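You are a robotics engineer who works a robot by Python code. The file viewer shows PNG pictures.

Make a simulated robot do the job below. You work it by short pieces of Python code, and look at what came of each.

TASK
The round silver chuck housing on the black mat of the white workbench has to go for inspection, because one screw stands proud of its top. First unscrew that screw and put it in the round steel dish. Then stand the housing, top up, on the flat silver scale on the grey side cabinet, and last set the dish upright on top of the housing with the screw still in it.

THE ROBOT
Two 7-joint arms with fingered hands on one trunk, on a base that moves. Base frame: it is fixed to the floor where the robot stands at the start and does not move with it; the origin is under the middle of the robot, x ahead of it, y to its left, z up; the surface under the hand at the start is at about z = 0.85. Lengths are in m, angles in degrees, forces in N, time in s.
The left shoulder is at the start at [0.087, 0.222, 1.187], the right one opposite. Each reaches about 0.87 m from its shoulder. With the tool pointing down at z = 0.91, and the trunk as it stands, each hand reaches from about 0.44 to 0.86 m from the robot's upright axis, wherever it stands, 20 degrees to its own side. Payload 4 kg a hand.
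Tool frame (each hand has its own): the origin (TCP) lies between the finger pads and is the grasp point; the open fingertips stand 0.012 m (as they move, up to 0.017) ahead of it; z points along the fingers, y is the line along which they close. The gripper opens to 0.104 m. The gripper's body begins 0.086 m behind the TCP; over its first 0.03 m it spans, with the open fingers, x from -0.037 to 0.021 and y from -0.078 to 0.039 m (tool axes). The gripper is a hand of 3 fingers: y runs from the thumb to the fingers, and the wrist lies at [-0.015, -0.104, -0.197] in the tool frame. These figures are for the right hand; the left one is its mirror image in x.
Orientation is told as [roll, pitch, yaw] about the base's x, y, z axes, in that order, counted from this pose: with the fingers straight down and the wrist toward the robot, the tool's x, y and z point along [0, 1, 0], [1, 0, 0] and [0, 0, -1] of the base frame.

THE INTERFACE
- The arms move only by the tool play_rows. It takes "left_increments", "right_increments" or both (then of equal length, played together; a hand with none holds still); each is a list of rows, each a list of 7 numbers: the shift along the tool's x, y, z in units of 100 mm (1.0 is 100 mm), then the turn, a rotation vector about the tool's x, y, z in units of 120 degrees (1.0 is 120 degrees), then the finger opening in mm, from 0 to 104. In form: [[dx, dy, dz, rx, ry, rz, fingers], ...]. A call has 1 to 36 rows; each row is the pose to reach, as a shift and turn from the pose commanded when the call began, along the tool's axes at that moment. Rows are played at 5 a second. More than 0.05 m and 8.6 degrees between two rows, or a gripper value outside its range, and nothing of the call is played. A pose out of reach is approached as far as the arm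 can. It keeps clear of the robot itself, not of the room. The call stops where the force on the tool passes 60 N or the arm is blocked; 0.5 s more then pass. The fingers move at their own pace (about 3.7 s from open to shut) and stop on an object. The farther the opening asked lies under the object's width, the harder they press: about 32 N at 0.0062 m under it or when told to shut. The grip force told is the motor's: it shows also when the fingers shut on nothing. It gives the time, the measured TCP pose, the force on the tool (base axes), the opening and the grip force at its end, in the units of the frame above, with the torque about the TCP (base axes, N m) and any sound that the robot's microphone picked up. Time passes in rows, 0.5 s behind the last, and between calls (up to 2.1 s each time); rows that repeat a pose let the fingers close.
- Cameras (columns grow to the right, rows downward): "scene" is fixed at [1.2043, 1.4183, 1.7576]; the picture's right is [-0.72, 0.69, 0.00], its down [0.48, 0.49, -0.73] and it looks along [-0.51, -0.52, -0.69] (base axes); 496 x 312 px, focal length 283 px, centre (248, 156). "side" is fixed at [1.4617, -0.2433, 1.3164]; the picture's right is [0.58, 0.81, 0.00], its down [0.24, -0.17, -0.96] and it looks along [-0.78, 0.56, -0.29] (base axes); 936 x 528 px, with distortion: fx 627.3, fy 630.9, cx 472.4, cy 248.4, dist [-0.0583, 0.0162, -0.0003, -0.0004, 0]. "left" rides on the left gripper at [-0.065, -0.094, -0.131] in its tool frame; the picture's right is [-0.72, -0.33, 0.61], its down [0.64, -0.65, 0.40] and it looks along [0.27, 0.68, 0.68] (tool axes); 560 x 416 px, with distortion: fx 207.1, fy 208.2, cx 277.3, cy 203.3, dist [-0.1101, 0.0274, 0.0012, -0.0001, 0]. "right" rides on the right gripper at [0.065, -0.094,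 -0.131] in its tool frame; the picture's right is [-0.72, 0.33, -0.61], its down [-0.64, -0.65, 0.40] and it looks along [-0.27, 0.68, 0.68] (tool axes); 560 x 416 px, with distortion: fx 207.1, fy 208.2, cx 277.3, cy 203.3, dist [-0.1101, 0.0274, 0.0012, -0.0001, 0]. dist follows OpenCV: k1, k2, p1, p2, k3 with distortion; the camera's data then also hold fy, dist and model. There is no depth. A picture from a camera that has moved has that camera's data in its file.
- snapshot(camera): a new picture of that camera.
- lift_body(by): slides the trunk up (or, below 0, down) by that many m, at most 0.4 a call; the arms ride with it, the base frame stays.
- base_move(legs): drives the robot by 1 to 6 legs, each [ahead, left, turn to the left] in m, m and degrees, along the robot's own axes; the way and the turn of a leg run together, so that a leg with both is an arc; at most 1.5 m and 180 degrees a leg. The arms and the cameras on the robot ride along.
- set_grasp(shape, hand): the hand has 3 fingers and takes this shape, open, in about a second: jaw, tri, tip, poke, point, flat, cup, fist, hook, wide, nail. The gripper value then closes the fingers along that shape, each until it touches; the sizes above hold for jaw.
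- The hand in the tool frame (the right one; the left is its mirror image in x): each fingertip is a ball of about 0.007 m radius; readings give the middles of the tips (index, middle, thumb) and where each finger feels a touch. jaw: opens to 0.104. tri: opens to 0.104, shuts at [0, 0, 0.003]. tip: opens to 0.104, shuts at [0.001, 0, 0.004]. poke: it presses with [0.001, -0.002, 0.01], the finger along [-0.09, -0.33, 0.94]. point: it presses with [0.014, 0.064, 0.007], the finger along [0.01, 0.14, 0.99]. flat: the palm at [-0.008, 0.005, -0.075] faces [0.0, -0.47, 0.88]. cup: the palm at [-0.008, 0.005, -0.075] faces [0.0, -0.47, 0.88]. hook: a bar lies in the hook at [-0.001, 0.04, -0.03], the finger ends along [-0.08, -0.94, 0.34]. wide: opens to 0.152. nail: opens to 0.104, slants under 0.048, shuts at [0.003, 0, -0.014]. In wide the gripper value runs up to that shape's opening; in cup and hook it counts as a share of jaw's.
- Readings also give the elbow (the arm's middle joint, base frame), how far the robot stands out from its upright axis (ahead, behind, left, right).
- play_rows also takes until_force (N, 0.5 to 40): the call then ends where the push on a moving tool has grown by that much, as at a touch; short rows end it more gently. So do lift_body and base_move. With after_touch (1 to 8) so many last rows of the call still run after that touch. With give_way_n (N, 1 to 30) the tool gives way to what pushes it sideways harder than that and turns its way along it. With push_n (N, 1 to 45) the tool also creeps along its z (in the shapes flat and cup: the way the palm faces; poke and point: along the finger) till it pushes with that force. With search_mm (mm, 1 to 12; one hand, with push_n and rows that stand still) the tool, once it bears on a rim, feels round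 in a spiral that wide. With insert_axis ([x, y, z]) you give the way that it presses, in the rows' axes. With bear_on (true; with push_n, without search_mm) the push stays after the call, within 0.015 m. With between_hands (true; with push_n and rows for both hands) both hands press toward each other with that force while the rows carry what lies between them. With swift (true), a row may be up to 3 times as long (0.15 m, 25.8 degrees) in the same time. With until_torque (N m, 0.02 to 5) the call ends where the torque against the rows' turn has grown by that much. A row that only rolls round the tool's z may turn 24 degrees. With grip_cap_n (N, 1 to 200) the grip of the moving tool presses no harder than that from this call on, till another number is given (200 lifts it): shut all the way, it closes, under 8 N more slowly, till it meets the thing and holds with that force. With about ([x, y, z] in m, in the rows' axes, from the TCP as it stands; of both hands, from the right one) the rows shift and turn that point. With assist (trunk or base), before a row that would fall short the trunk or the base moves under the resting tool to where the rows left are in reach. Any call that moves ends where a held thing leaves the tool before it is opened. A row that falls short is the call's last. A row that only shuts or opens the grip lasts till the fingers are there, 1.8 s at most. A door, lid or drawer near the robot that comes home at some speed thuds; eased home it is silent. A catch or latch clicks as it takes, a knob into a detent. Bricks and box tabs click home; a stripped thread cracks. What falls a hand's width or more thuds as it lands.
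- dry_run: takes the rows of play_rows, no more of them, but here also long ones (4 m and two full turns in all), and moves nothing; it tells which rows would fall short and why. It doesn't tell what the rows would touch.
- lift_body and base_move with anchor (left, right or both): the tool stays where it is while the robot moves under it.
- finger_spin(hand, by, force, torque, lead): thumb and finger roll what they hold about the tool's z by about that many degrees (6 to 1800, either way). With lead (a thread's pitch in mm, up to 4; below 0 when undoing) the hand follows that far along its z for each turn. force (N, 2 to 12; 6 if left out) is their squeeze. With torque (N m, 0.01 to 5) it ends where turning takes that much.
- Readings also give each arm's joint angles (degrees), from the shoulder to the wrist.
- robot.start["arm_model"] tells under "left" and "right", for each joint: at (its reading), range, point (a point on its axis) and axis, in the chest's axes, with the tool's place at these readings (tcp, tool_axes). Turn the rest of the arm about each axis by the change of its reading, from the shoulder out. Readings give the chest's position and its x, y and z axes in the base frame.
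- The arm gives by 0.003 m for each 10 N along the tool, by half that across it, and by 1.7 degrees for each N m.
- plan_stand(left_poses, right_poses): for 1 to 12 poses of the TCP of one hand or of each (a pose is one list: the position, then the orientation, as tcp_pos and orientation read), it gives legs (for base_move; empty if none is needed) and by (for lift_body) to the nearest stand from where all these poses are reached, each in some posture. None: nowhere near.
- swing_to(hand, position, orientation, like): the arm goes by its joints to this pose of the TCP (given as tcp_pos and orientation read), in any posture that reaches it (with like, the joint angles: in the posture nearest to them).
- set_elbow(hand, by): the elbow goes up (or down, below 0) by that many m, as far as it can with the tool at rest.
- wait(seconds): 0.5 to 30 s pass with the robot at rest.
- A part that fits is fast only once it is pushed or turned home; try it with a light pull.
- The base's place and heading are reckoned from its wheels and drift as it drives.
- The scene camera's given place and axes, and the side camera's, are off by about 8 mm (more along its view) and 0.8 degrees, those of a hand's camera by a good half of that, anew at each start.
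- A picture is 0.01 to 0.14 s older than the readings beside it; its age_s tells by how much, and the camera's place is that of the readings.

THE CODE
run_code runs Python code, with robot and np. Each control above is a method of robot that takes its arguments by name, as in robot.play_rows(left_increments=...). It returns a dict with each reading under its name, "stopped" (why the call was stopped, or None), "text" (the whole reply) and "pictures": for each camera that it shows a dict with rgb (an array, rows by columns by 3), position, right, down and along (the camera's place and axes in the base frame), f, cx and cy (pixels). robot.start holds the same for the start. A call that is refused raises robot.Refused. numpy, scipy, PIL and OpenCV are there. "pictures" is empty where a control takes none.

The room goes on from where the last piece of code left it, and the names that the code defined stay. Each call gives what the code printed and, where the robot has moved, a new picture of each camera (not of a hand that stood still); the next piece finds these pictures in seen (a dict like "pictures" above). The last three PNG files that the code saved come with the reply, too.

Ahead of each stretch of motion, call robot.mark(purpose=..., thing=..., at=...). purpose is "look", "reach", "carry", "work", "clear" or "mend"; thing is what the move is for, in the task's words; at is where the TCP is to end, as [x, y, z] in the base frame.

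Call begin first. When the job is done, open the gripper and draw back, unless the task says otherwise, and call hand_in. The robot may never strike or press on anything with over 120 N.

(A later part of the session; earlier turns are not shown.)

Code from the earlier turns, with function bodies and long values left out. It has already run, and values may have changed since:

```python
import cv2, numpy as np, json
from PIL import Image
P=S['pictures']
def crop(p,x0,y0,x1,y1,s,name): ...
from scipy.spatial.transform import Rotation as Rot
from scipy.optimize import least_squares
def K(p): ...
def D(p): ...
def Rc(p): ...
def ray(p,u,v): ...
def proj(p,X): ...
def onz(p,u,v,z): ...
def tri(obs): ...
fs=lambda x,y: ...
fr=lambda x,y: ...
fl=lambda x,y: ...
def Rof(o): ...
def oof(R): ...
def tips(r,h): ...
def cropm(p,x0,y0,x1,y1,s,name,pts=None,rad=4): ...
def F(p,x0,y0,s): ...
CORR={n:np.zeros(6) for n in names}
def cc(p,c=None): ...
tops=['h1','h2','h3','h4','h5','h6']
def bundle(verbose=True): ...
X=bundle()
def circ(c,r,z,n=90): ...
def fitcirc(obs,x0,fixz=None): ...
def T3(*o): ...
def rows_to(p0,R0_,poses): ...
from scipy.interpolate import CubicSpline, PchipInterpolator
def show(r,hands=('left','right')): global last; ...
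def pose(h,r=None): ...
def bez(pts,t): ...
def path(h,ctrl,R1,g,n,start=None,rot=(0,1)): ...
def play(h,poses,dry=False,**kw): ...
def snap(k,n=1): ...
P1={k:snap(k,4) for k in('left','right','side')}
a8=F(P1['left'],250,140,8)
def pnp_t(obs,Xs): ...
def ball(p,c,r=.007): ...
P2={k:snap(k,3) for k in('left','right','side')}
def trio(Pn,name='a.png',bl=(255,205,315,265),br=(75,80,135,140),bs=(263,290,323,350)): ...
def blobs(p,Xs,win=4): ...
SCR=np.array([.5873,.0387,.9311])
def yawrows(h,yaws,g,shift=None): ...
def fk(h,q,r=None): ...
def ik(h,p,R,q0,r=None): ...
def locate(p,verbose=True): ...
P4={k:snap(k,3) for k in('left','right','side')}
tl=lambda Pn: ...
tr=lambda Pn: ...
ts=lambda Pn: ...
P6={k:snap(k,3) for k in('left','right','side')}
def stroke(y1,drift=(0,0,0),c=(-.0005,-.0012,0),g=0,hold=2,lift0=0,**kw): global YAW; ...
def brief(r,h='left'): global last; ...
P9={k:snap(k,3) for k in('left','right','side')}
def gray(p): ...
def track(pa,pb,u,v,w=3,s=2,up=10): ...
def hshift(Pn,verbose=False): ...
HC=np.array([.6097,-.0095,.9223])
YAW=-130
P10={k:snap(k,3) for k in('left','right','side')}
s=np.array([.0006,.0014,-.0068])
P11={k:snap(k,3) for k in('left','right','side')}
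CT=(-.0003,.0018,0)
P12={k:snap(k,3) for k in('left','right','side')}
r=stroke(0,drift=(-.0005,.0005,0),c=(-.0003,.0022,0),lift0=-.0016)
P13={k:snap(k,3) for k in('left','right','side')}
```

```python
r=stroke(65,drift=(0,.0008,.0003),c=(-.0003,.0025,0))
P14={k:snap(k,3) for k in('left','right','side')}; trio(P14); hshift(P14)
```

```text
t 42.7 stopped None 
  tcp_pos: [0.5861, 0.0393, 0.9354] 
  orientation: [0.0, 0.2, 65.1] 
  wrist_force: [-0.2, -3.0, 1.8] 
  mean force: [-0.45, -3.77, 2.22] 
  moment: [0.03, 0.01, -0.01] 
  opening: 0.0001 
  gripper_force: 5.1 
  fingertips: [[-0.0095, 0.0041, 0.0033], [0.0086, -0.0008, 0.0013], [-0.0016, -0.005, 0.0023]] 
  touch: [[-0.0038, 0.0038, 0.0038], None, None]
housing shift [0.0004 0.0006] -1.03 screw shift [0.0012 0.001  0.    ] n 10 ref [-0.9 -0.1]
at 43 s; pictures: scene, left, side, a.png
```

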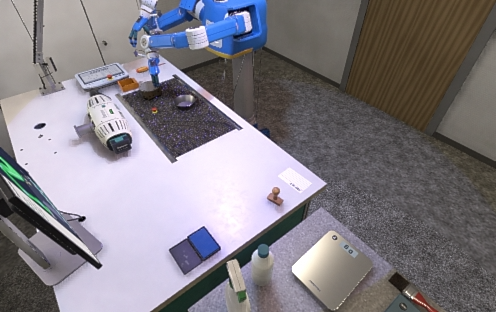

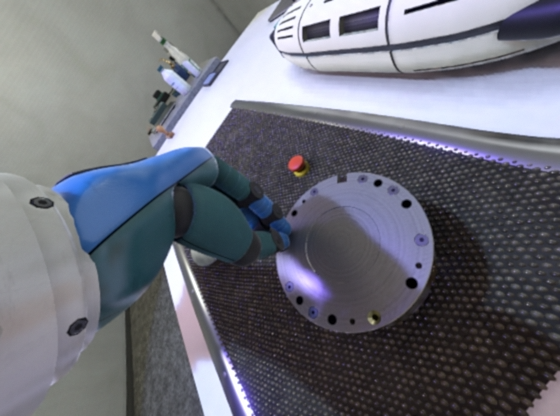

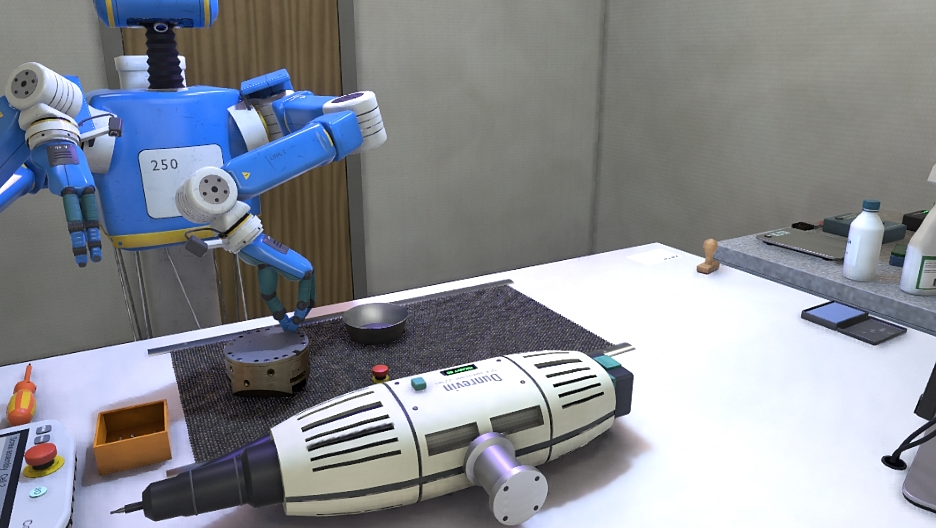

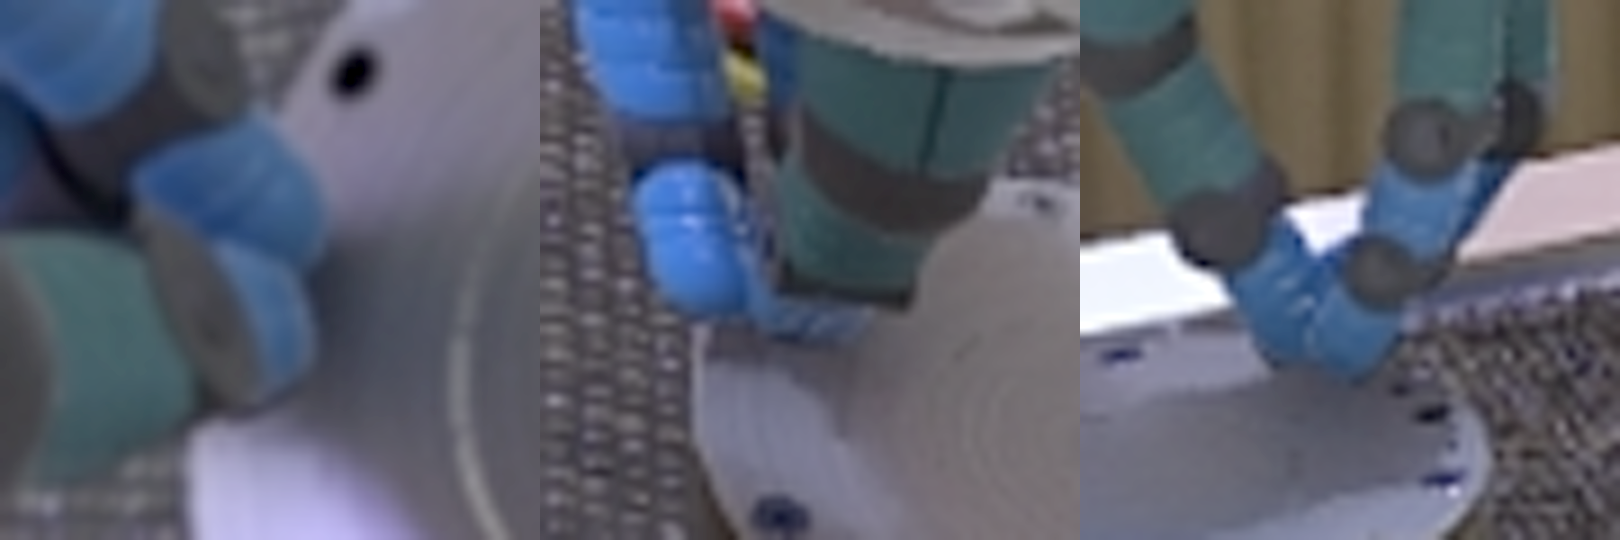

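```python
s=np.array([0,-.001,.002])
r=robot.play_rows(left_increments=yawrows('left',[YAW]*3,0,[s]*3)); brief(r)
P15={k:snap(k,3) for k in('left','right','side')}; trio(P15)
```

```text
t 43.5 stopped None 
  tcp_pos: [0.5865, 0.039, 0.9377] 
  orientation: [0.1, 0.2, 65.1] 
  wrist_force: [1.1, -2.8, 1.3] 
  mean force: [-0.1, -2.19, 1.94] 
  moment: [-0.01, 0.01, -0.01] 
  opening: 0.0001 
  gripper_force: 5.1 
  fingertips: [[-0.0095, 0.0041, 0.0033], [0.0091, -0.0004, 0.0025], [-0.0016, -0.005, 0.0023]] 
  touch: [[-0.0038, 0.0034, 0.0053], None, None]
at 44 s; pictures: scene, side, a.png
```

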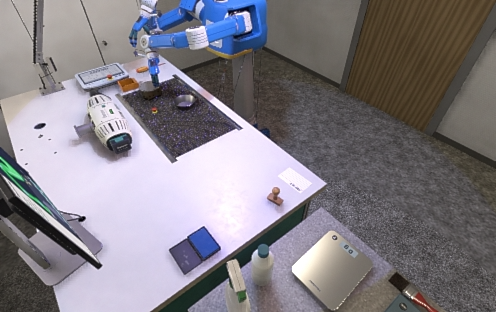

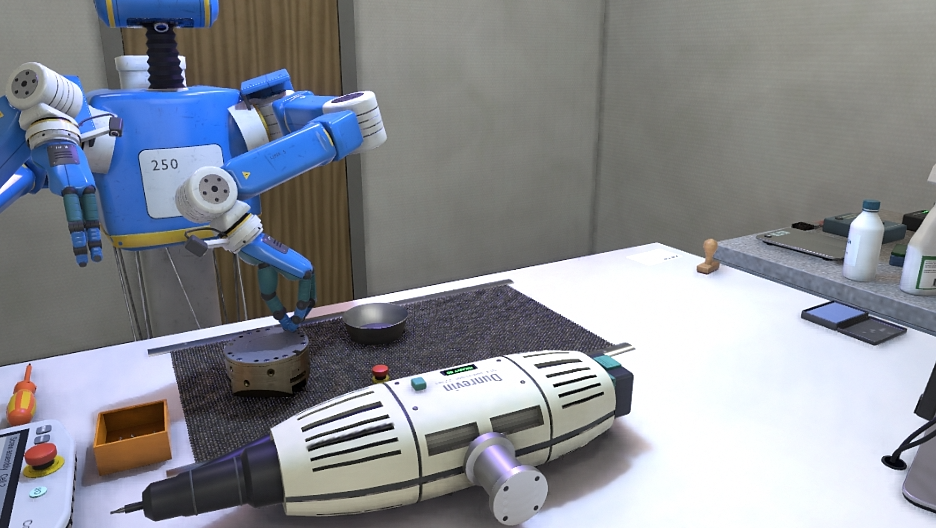

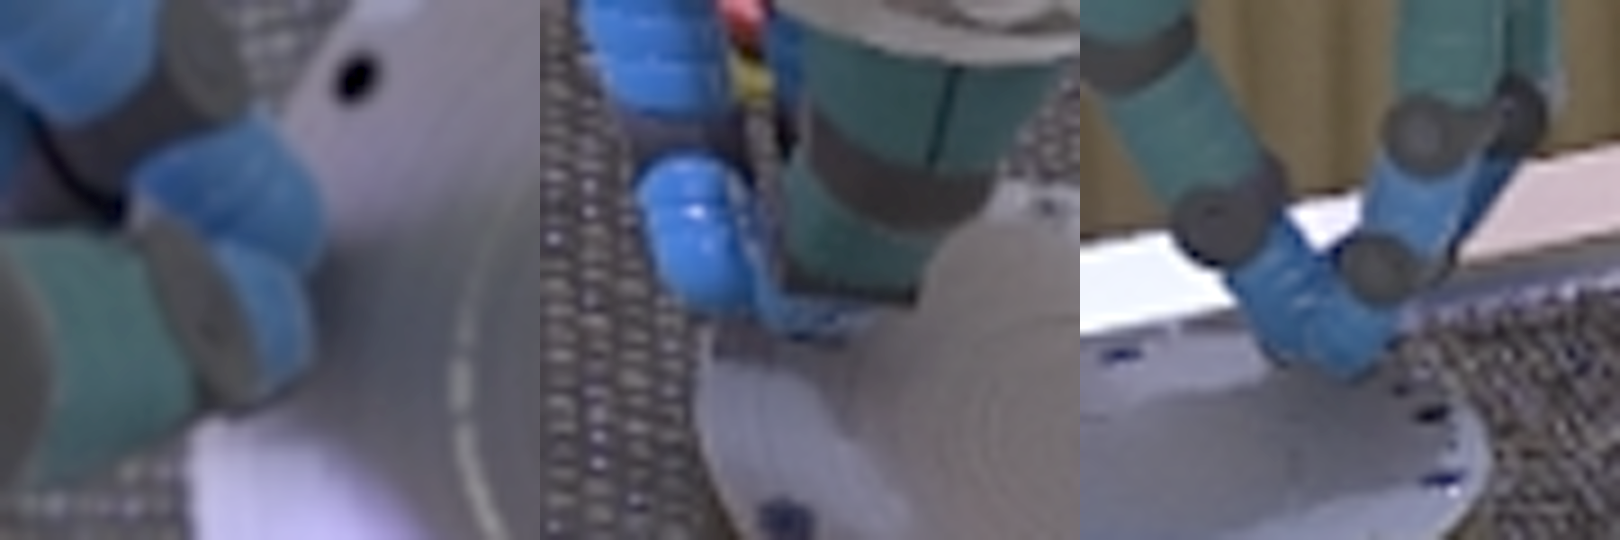

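```python
Rz=lambda y:Rof([0,0,y])
c1=np.array([-.0003,.0018,0]);c2=np.array([-.0003,.0022,0]);c3_=np.array([-.0003,.0025,0])
o1=Rz(-130)@c1-Rz(-63)@c1+[0,.0003,.0001]; o2=o1+Rz(-63)@c2-Rz(0)@c2+[-.0005,.0005,-.0016]; o3=o2+Rz(0)@c3_-Rz(65)@c3_+[0,.0008,.0003]; o4=o3+[0,-.001,.002]
print(o1,o2,o3,o4)
OFF=o4.copy()   # commanded offset from the first three-finger grip pose
def go(seq,**kw):
    global OFF,YAW
    r=robot.play_rows(left_increments=yawrows('left',[s[0] for s in seq],[s[2] for s in seq],[np.array(s[1])-OFF for s in seq]),**kw)
    YAW=seq[-1][0]; OFF=np.array(seq[-1][1],float); brief(r); return r
def windback(y1,off1,g=22,n=12):
    seq=[(YAW,OFF,g),(YAW,OFF+[0,0,.0005],g),(YAW-3,OFF+[0,0,.001],g)]
    for i in range(1,n+1):
        u=i/n; e=.5*u+.5*(3*u*u-2*u**3)
        seq.append((YAW-3+(y1-YAW+3)*e,(OFF+[0,0,.001])*(1-e)+np.array(off1)*e+[0,0,.003*np.sin(np.pi*u)],g))
    return seq
r=go(windback(-130,[0,0,.003]))
P16={k:snap(k,6) for k in('left','right','side')}; trio(P16); hshift(P16)
Image.fromarray(np.vstack([np.hstack([(255*(cropm(Pn[k],*b,16,None)/255.)**.7).astype(np.uint8) for Pn in (P4,P6,P10,P16)]) for k,b in(('left',(270,230,295,252)),('side',(281,318,306,338)))])).save('b.png')
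```

```text
[-0.0019  0.0009  0.0001] [-0.0039 -0.0004 -0.0015] [-0.0027 -0.0021 -0.0012] [-0.0027 -0.0031  0.0008]
t 48.0 stopped None 
  tcp_pos: [0.589, 0.0428, 0.9401] 
  orientation: [-0.1, -0.1, -130.1] 
  wrist_force: [0.3, 0.4, -0.6] 
  mean force: None 
  moment: [-0.03, 0.01, -0.02] 
  opening: 0.0215 
  gripper_force: 0.1 
  fingertips: [[-0.009, 0.0174, 0.0042], [0.0087, 0.0176, 0.0041], [-0.0003, -0.0193, 0.0027]] 
  touch: None
housing shift [0.0001 0.0005] -0.98 screw shift [0.001  0.0009 0.    ] n 9 ref [-0.2  0.2]
at 48 s; pictures: scene, left, side, a.png, b.png
```

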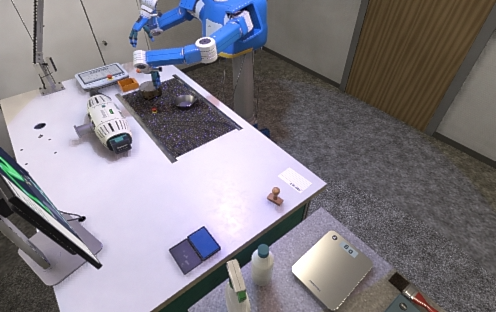

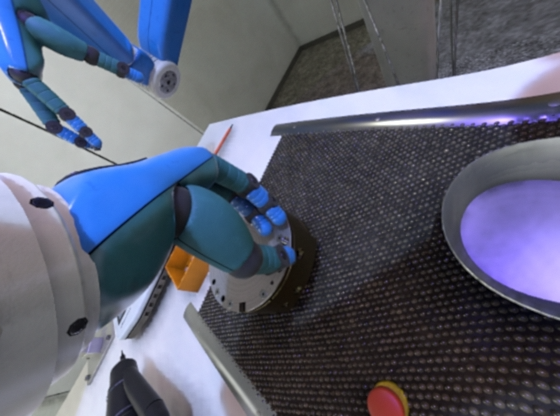

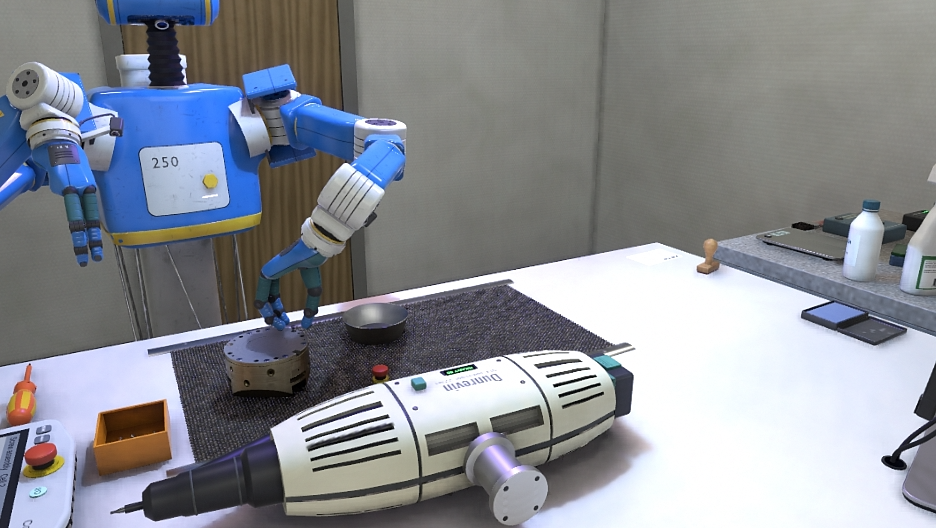

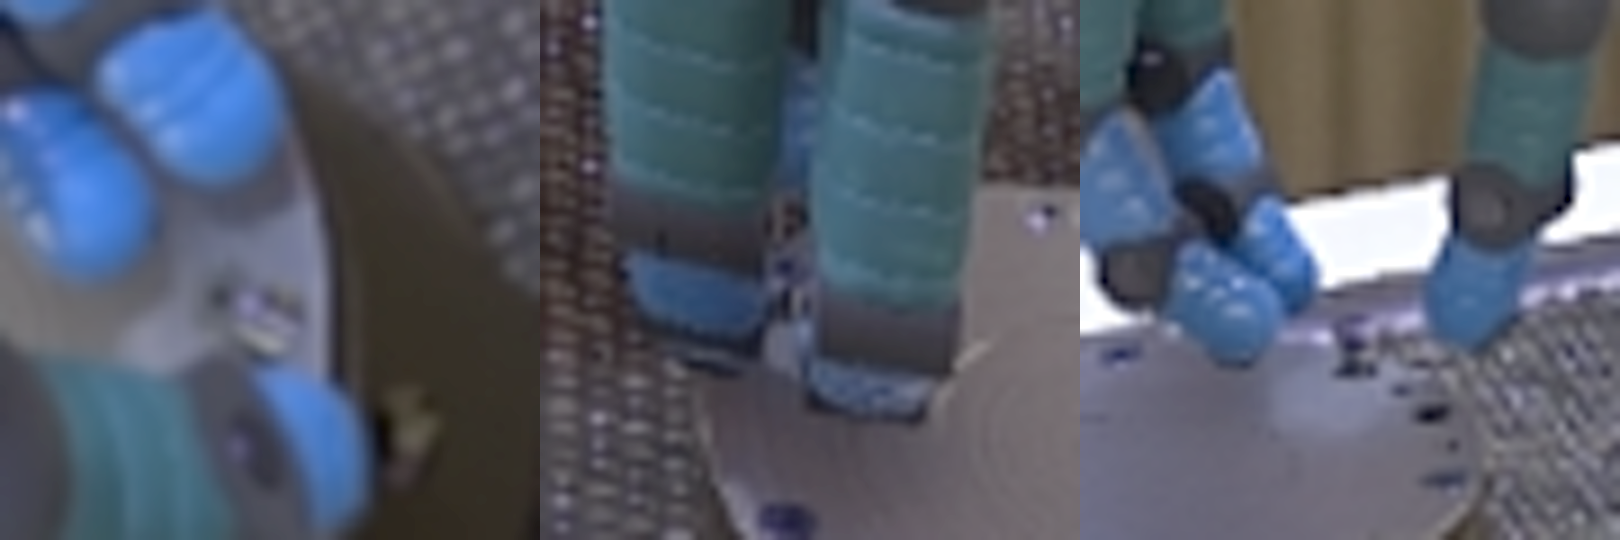

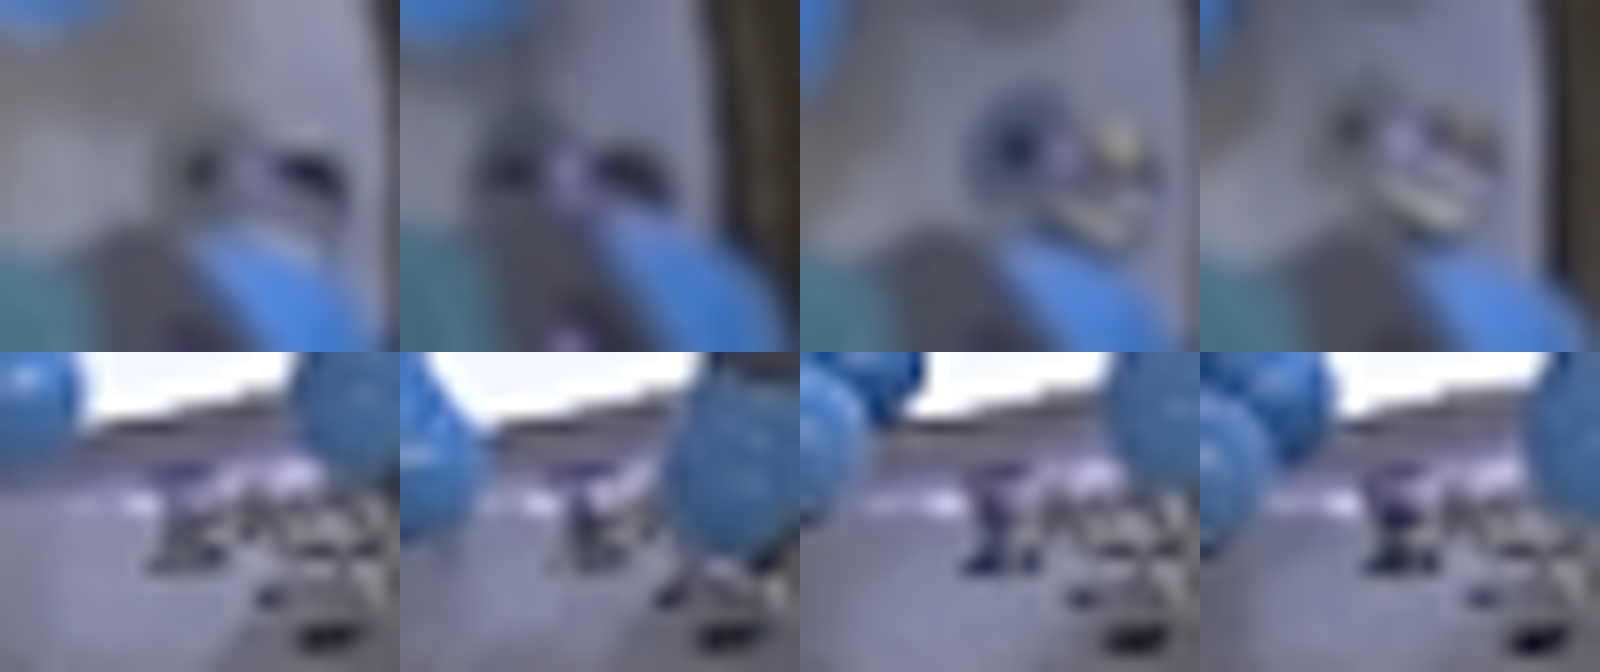

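```python
def dark(p,u,v,w=3,s0=1.2):
    g=gray(p); gb=cv2.GaussianBlur(g,(0,0),.8); iu,iv=int(round(u)),int(round(v))
    ww=gb[iv-2:iv+3,iu-2:iu+3]; j,i=np.unravel_index(ww.argmin(),ww.shape); iu+=i-2;iv+=j-2
    yy,xx=np.mgrid[-w:w+1,-w:w+1]; z=g[iv-w:iv+w+1,iu-w:iu+w+1]; m=(xx**2+yy**2<=w*w+1)
    f=lambda a:((a[0]+a[1]*xx+a[2]*yy-a[3]*np.exp(-((xx-a[4])**2+(yy-a[5])**2)/2/a[6]**2))-z)[m]
    o=least_squares(f,[z.max(),0,0,z.max()-z.min(),0,0,s0]); return np.array([iu+o.x[4],iv+o.x[5]])
q1=cc(P1['left']); q1['position']=q1['position']+[-.0002,-.0015,-.0008]
FT={k:onz(q1,*dark(P1['left'],*a8(*uv)[1:]),.9223) for k,uv in dict(s1=(324,799),s2=(258,641),fA=(253,559),fB=(371,286),fC=(511,169),fD=(780,105),s3=(882,137),s4=(1053,495),fE=(937,741),fF=(712,891)).items()}
FT.update({k:X[k] for k in tops})
def headz(p,guess,keys,t=np.zeros(3),d0=(.0033,-.003,-.0012)):
    mv=lambda x:HC+Rot.from_euler('z',t[2]).apply(x-HC)+[t[0],t[1],0]
    Xk=[mv(FT[k]) for k in keys]
    obs=[(p,*dark(p,*proj(cc(p),x-d0)[0],w=4 if k[0]=='h' else 3)) for k,x in zip(keys,Xk)]
    d,f=pnp_t(obs,Xk); uv=dark(p,*guess,w=2); s=mv(SCR)
    o=least_squares(lambda z:proj(cc(p),np.array([s[0],s[1],z[0]])-d)[0]-uv,[.931])
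    print('head z %.4f'%o.x[0],'res',np.round(o.fun,2),'d',d,'fit',np.abs(f).max().round(2),uv); return o.x[0],d
t9=np.array([.0001,.0005,np.radians(-.95)]); kk=['s2','fA','fB','fC','h2','h3']
headz(P4['left'],(282.3,240.2),kk);headz(P6['left'],(276.5,240),kk);headz(P10['left'],(283,238.5),kk,t9);headz(P16['left'],(279,237.5),kk,t9)
headz(P1['left'],a8(341,838)[1:],list(FT),d0=(0,-.0015,-.001))
```

```text
head z 0.9314 res [ 0.02 -0.05] d [ 0.0028 -0.004  -0.0022] fit 2.35 [282.1283 240.1853]
head z 0.9305 res [ 0.86 -1.85] d [ 0.0043 -0.0029 -0.003 ] fit 1.93 [276.6738 241.3422]
head z 0.9309 res [-0.09  0.18] d [ 0.0038 -0.0035 -0.0006] fit 1.78 [283.1497 238.6976]
head z 0.9317 res [-0.51  1.07] d [ 0.0029 -0.0032 -0.0022] fit 1.41 [279.3    236.5097]
head z 0.9312 res [ 0.99 -2.13] d [ 0.001  -0.0002 -0.0031] fit 19.76 [291.2939 245.9164]
at 48 s; pictures: none, as the robot has not moved
```

```python
def dark(p,u,v,w=3,rad=1.8):
    g=gray(p); iu,iv=int(round(u)),int(round(v)); up=20
    z=cv2.resize(g[iv-12:iv+13,iu-12:iu+13],None,fx=up,fy=up,interpolation=cv2.INTER_LANCZOS4)
    s={2:.6,3:.8,4:1.8}[w]
    z=cv2.GaussianBlur(z,(0,0),s*up)-cv2.GaussianBlur(z,(0,0),s*2*up)
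    yy,xx=np.mgrid[0:25*up,0:25*up]; xx=(xx+.5)/up-.5-12+iu; yy=(yy+.5)/up-.5-12+iv
    z[(xx-u)**2+(yy-v)**2>rad**2]=1e3; k=z.argmin(); return np.array([xx.flat[k],yy.flat[k]])
FT={k:onz(q1,*dark(P1['left'],*a8(*uv)[1:]),.9223) for k,uv in dict(s1=(324,799),s2=(258,641),fA=(253,559),fB=(371,286),fC=(511,169),fD=(780,105),s3=(882,137),s4=(1053,495),fE=(937,741),fF=(712,891)).items()}
FT.update({k:X[k] for k in tops})
headz(P4['left'],(282.3,240.2),kk);headz(P6['left'],(276.5,240),kk);headz(P10['left'],(283,238.5),kk,t9);headz(P16['left'],(279,237.5),kk,t9)
headz(P1['left'],a8(341,838)[1:],list(FT),d0=(0,-.0015,-.001))
headz(P9['left'],tl(P9)(290,350)[1:],['s1','h1','h5','h6','fE','fF','s4'],t9,d0=(0.002,-.001,-.001))
```

```text
head z 0.9309 res [ 0.07 -0.16] d [ 0.0031 -0.0024 -0.0008] fit 0.3 [282.175 240.125]
head z 0.9312 res [ 0.3  -0.65] d [ 0.0041 -0.0018 -0.0018] fit 0.27 [276.575 240.275]
head z 0.9306 res [-0.09  0.19] d [ 0.0039 -0.0023  0.0006] fit 0.27 [283.125 238.825]
head z 0.9311 res [-0.08  0.17] d [ 0.0031 -0.0016 -0.0007] fit 0.21 [279.025 237.575]
head z 0.9313 res [ 0.09 -0.2 ] d [-0.0003 -0.0015 -0.0006] fit 0.17 [292.025 244.375]
head z 0.9304 res [ 0.1  -0.21] d [0.0011 0.0001 0.002 ] fit 0.29 [286.825 243.325]
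at 48 s; pictures: none, as the robot has not moved
```

```python
KY=[-130,-63,0,65]; KO=np.array([[0,0,0],[-.0019,.0009,-.0015],[-.0039,-.0004,-.0015],[-.0027,-.0026,-.001]])
def offat(y): return CubicSpline(KY,KO)(y)
def fullstroke(base=np.zeros(3),y1=65,down=True):
    seq=[(-130,base,22)] if down else []
    seq+=[(-130,base,0)]*4
    n=int(np.ceil((y1+130)/8.4))
    seq+=[(y,base+offat(y),0) for y in np.linspace(-130,y1,n+1)[1:]]
    return seq+[seq[-1]]*2
r=go(fullstroke())
P17={k:snap(k,3) for k in('left','right','side')}; trio(P17); hshift(P17)
```

```text
t 55.0 stopped None 
  tcp_pos: [0.5854, 0.0372, 0.9358] 
  orientation: [0.2, 0.2, 64.9] 
  wrist_force: [-1.7, -4.0, 2.0] 
  mean force: [-1.51, -4.0, 1.67] 
  moment: [0.0, 0.04, -0.03] 
  opening: 0.0 
  gripper_force: 6.5 
  fingertips: [[-0.0074, -0.0024, 0.0021], [0.0092, 0.0021, 0.0023], [0.0028, -0.0045, 0.0023]] 
  touch: None
housing shift [0.0003 0.0007] -1.11 screw shift [0.0012 0.0012 0.    ] n 10 ref [-0.7 -0.1]
at 55 s; pictures: scene, left, side, a.png
```

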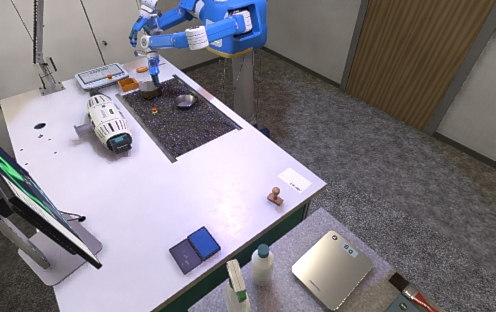

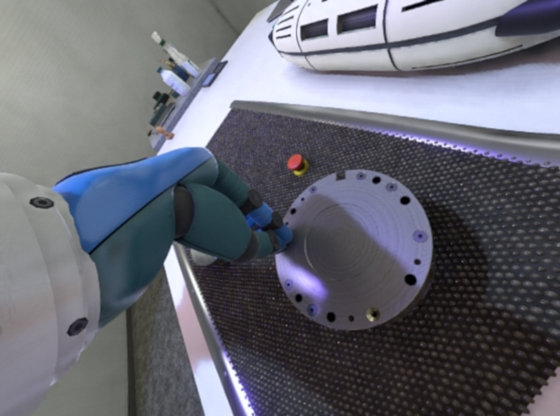

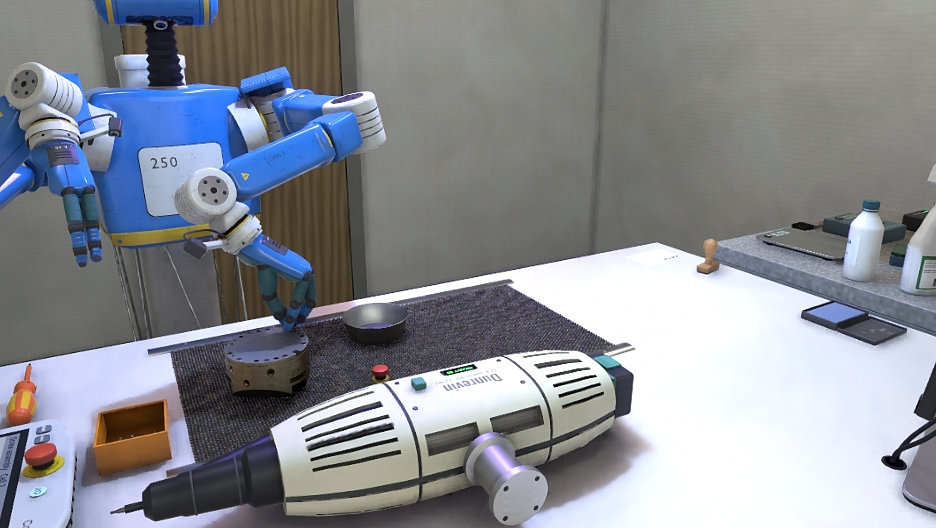

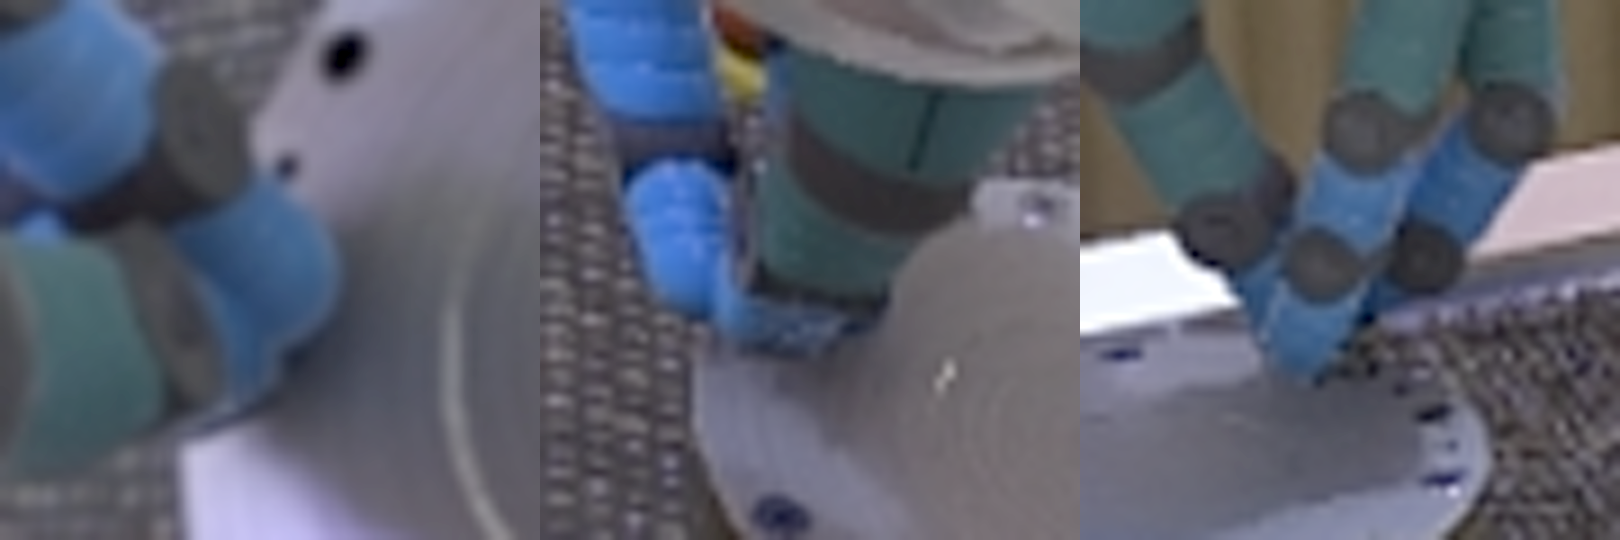

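```python
r=go([(65,OFF,22),(65,OFF+[0,.0005,.001],22),(65,OFF+[0,.001,.003],22)])
P18={k:snap(k,8) for k in('left','right','side')}; trio(P18); t18=hshift(P18)
cropm(P18['left'],255,165,445,335,6,'b.png')
```

```text
t 57.5 stopped None 
  tcp_pos: [0.5867, 0.0406, 0.9383] 
  orientation: [0.4, 0.0, 65.0] 
  wrist_force: [0.1, 0.1, 0.4] 
  mean force: None 
  moment: [-0.01, -0.04, 0.03] 
  opening: 0.0228 
  gripper_force: 0.1 
  fingertips: [[-0.009, 0.0184, 0.0038], [0.0081, 0.0179, 0.0045], [0.0003, -0.0195, 0.003]] 
  touch: None
housing shift [0.0002 0.0007] -1.15 screw shift [0.0012 0.0012 0.    ] n 10 ref [-0.45 -0.1 ]
at 58 s; pictures: scene, left, side, a.png, b.png
```

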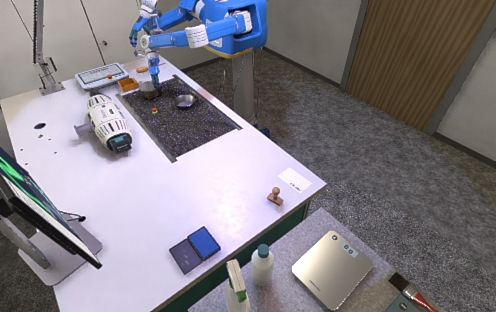

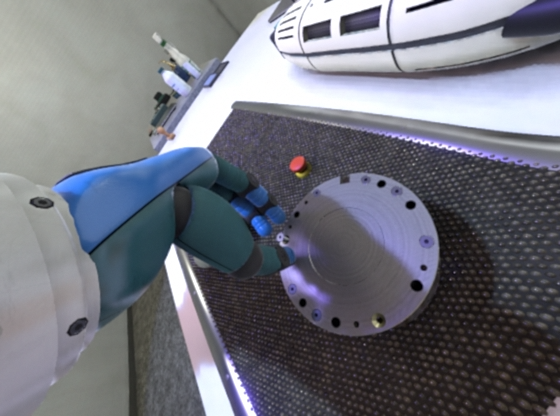

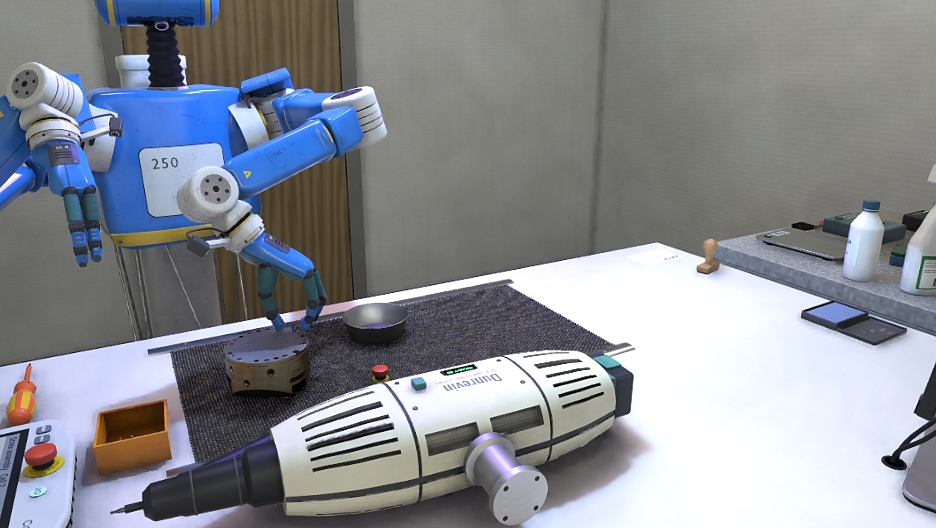

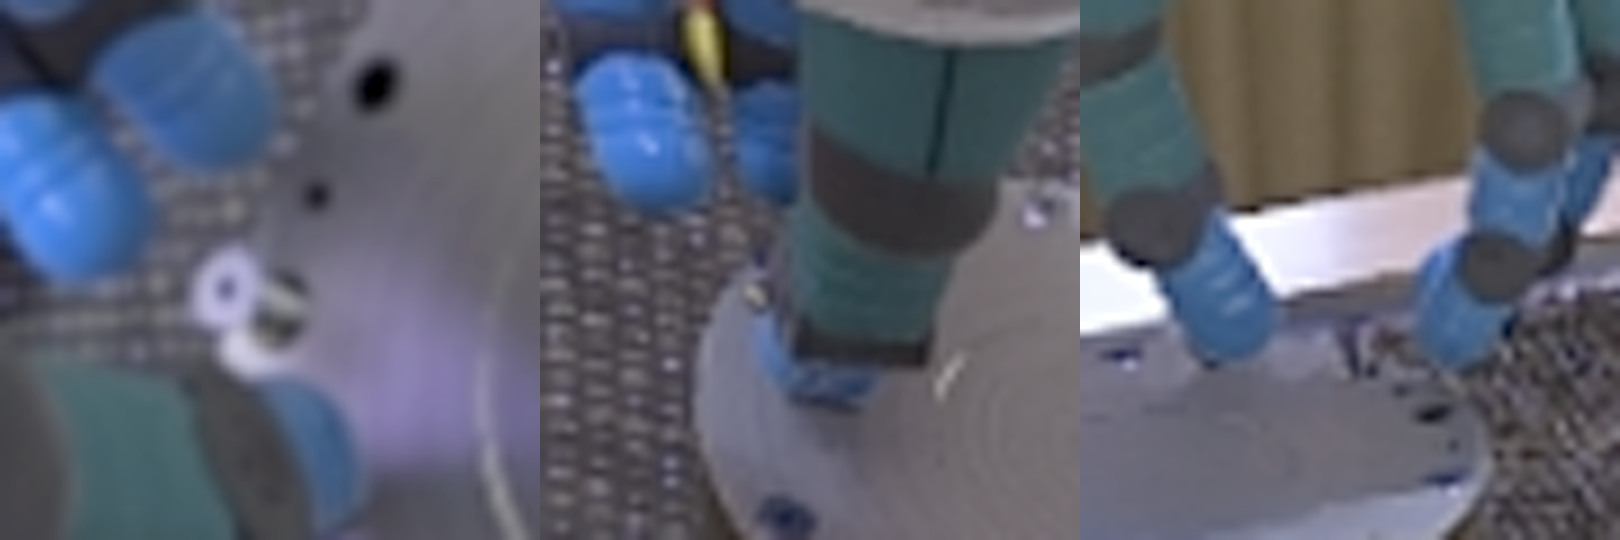

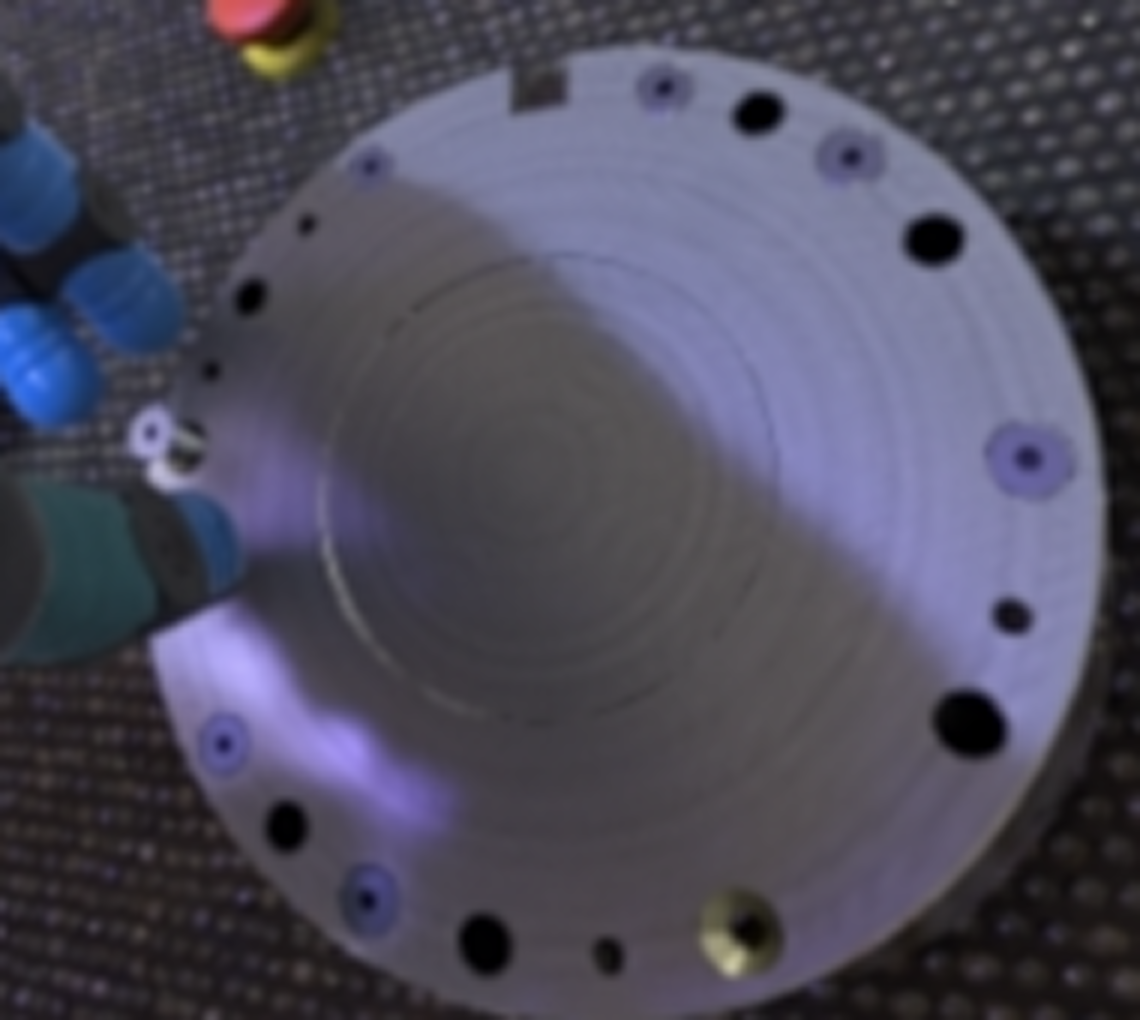

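```python
b6=F(P18['left'],255,165,6)
G18=dict(s1=(210,371),h1=(251,297),s2=(307,223),fA=(370,166),fB=(664,88),h2=(759,112),fC=(850,156),h3=(934,240),fD=(1028,458),s3=(1012,616),h4=(970,722),s4=(608,956),h5=(485,944),fE=(368,900),h6=(286,826),fF=(224,744))
def und(p,uv): return cv2.undistortPointsIter(np.array(uv,float).reshape(-1,1,2),K(p),D(p),None,None,(3,100,1e-9))[:,0]
U18={k:(dark(P18['left'],*b6(*uv)[1:],w=3) if k[0]!='h' else np.array(b6(*uv)[1:])) for k,uv in G18.items()}
Hh,_=cv2.findHomography(und(P18['left'],[U18[k] for k in FT]),np.array([FT[k][:2] for k in FT]),0)
ap=lambda H,x:cv2.perspectiveTransform(np.array(x,float).reshape(-1,1,2),H)[:,0]
Q={k:(ap(Hh,und(P18['left'],U18[k]))[0]+FT[k][:2])/2 for k in FT}
o=least_squares(lambda a:[np.linalg.norm(Q[k]-a[:2])-a[2] for k in Q],[.61,-.01,.053]); print(o.x)
for k in G18: v=Q[k]-o.x[:2]; print(k,round(np.linalg.norm(v)*1000,2),round(np.degrees(np.arctan2(v[1],v[0])),2),(Q[k]-FT[k][:2])*2000)
v=SCR[:2]-o.x[:2]; print('scr',np.linalg.norm(v),np.degrees(np.arctan2(v[1],v[0])))
AX=2*o.x[:2]-Q['fD']; print('axis by symmetry',AX)
def headh(p,guess,keys,t=np.zeros(3),d0=(.0033,-.002,-.001),ax=None):
    ax=AX if ax is None else ax
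    mv=lambda x:HC+Rot.from_euler('z',t[2]).apply(x-HC)+[t[0],t[1],0]
    Xk=[mv(np.r_[Q[k],.9223]) for k in keys]
    for it in range(2):
        obs=[(p,*dark(p,*proj(cc(p),x-d0)[0],w=4 if k[0]=='h' else 3,rad=3 if it==0 else 1.5)) for k,x in zip(keys,Xk)]
        d0,f=pnp_t(obs,Xk)
    o=least_squares(lambda c:np.r_[np.concatenate([proj(cc(p,CORR['left']+c),x-d0)[0]-[u,v] for (_,u,v),x in zip(obs,Xk)])/.15,c[:3]/.003,c[3:]/.006],np.zeros(6),x_scale=.001,loss='soft_l1')
    q=cc(p,CORR['left']+o.x); q['position']=q['position']+d0
    uv=dark(p,*guess,w=2); s=mv(np.r_[ax,.93])
    oo=least_squares(lambda z:proj(q,[s[0],s[1],z[0]])[0]-uv,[.931])
    print('proud %.2f mm'%((oo.x[0]-.9223)*1000),'res',np.round(oo.fun,2),'fit',np.abs(o.fun[:-6]*.15).max().round(2),'d',d0)
def allh(ax=None):
    headh(P1['left'],a8(341,838)[1:],list(FT),d0=(0,-.0015,-.001),ax=ax)
    headh(P4['left'],(282.3,240.2),kk,ax=ax)
    headh(P9['left'],tl(P9)(290,350)[1:],['s1','h1','h5','h6','fE','fF','s4'],t9,d0=(0.001,0,.002),ax=ax)
    headh(P10['left'],(283,238.5),kk,t9,ax=ax);headh(P16['left'],(279,237.5),kk,t9,ax=ax)
    headh(P18['left'],b6(151,432)[1:],list(FT),t18,d0=(0,-.002,-.001),ax=ax)
allh()
```

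```text
[ 0.6098 -0.0095  0.0531]
s1 52.9 101.7 [ 0.0693 -0.0244]
h1 52.74 87.9 [-0.0413 -0.2371]
s2 52.92 72.87 [-0.0814  0.0395]
fA 53.45 58.82 [-0.0841  0.2249]
fB 53.39 10.94 [0.0282 0.1045]
h2 52.92 -3.04 [ 0.1829 -0.1844]
fC 53.29 -17.09 [0.0575 0.042 ]
h3 52.86 -32.06 [-0.1572 -0.3018]
fD 53.37 -59.95 [-0.1423 -0.1029]
s3 52.6 -77.05 [0.0691 0.7293]
h4 52.97 -89.05 [ 0.1487 -0.0589]
s4 53.3 -136.79 [-0.2228 -0.747 ]
h5 52.97 -151.84 [0.1016 0.1779]
fE 53.39 -167.99 [-0.1199  0.2537]
h6 52.85 177.02 [0.1515 0.038 ]
fF 53.31 161.99 [0.0403 0.0466]
scr 0.053209597505808386 114.9946700250867
axis by symmetry [0.5831 0.0367]
proud 15.08 mm res [-0.2   0.43] fit 0.42 d [-0.0003 -0.0015 -0.0006]
proud 5.25 mm res [ 2. -4.] fit 0.39 d [ 0.003  -0.0021 -0.0004]
proud 10.65 mm res [ 2.18 -4.4 ] fit 0.14 d [0.0011 0.0001 0.002 ]
proud 4.78 mm res [ 1.88 -3.74] fit 0.35 d [ 0.0038 -0.0019  0.0009]
proud 5.64 mm res [ 1.89 -3.73] fit 0.29 d [ 0.0029 -0.0012 -0.0003]
proud 9.98 mm res [-2.17  4.86] fit 0.95 d [-0.0008 -0.0009 -0.0003]
at 58 s; pictures: none, as the robot has not moved
```

```python
AX=o.x[:2]+.0533*np.array([np.cos(np.radians(114.95)),np.sin(np.radians(114.95))]); print(AX); allh()
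Image.fromarray(np.hstack([(255*(cropm(Pn['side'],283,319,303,337,16,None)/255.)**.7).astype(np.uint8) for Pn in (P,P1,P9,P16,P18)])).save('a.png')
```

```text
[0.5873 0.0388]
proud 8.92 mm res [ 0.06 -0.14] fit 0.42 d [-0.0003 -0.0015 -0.0006]
proud 8.56 mm res [ 0.04 -0.09] fit 0.39 d [ 0.003  -0.0021 -0.0004]
proud 8.22 mm res [ 0.1  -0.21] fit 0.14 d [0.0011 0.0001 0.002 ]
proud 8.04 mm res [-0.11  0.23] fit 0.35 d [ 0.0038 -0.0019  0.0009]
proud 8.74 mm res [-0.12  0.25] fit 0.29 d [ 0.0029 -0.0012 -0.0003]
proud 8.43 mm res [ 0.01 -0.02] fit 0.95 d [-0.0008 -0.0009 -0.0003]
at 58 s; pictures: a.png
```

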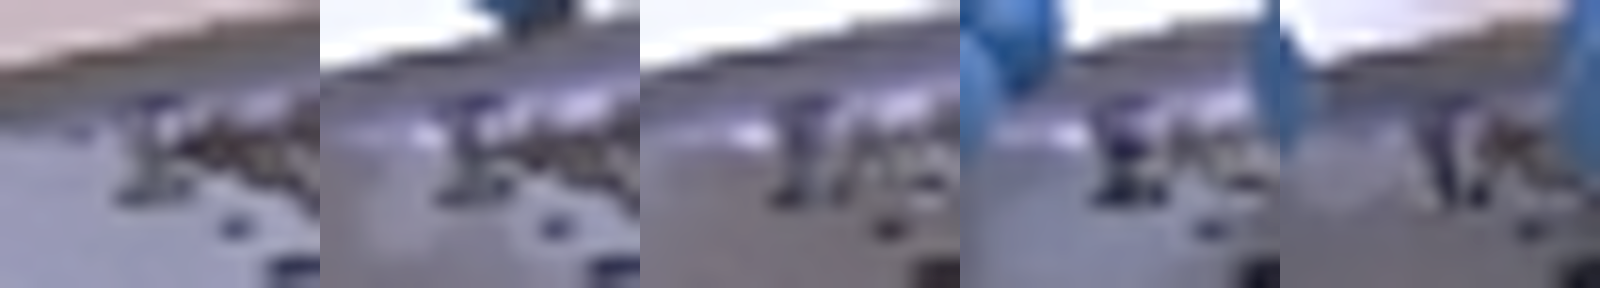

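```python
b16=F(P2['left'],410,45,16)
for a,b in(((400,570),(590,480)),((280,505),(395,330)),((715,325),(915,370))):
    print('bin screw',np.linalg.norm(onz(cc(P2['left']),*b16(*a)[1:],.854)-onz(cc(P2['left']),*b16(*b)[1:],.854)))
OFF18=OFF.copy(); BASE=np.array([.0002,.0003,0])
seq=windback(-130,BASE+[0,0,.001])[2:]+[(-130,BASE+[0,0,-.0003],22)]+[(-130,BASE+[0,0,-.0003],0)]*4
r=go(seq,grip_cap_n=3.5)
P19={k:snap(k,3) for k in('left','right','side')}; trio(P19)
```

```text
bin screw 0.012532098552055936
bin screw 0.01799533167301014
bin screw 0.01540350490503396
t 63.6 stopped None 
  tcp_pos: [0.5888, 0.0429, 0.9351] 
  orientation: [-0.1, -0.1, -129.9] 
  wrist_force: [1.5, 1.8, 0.0] 
  mean force: [0.33, 0.65, 0.59] 
  moment: [0.02, 0.0, 0.03] 
  opening: 0.0001 
  gripper_force: 3.3 
  fingertips: [[-0.0092, 0.0017, 0.004], [0.009, 0.0051, 0.0036], [0.0003, -0.0071, 0.0027]] 
  touch: [[-0.0039, 0.0025, 0.0034], [0.0033, 0.0039, 0.0036], [-0.0001, -0.0019, 0.0044]]
at 64 s; pictures: scene, left, side, a.png
```

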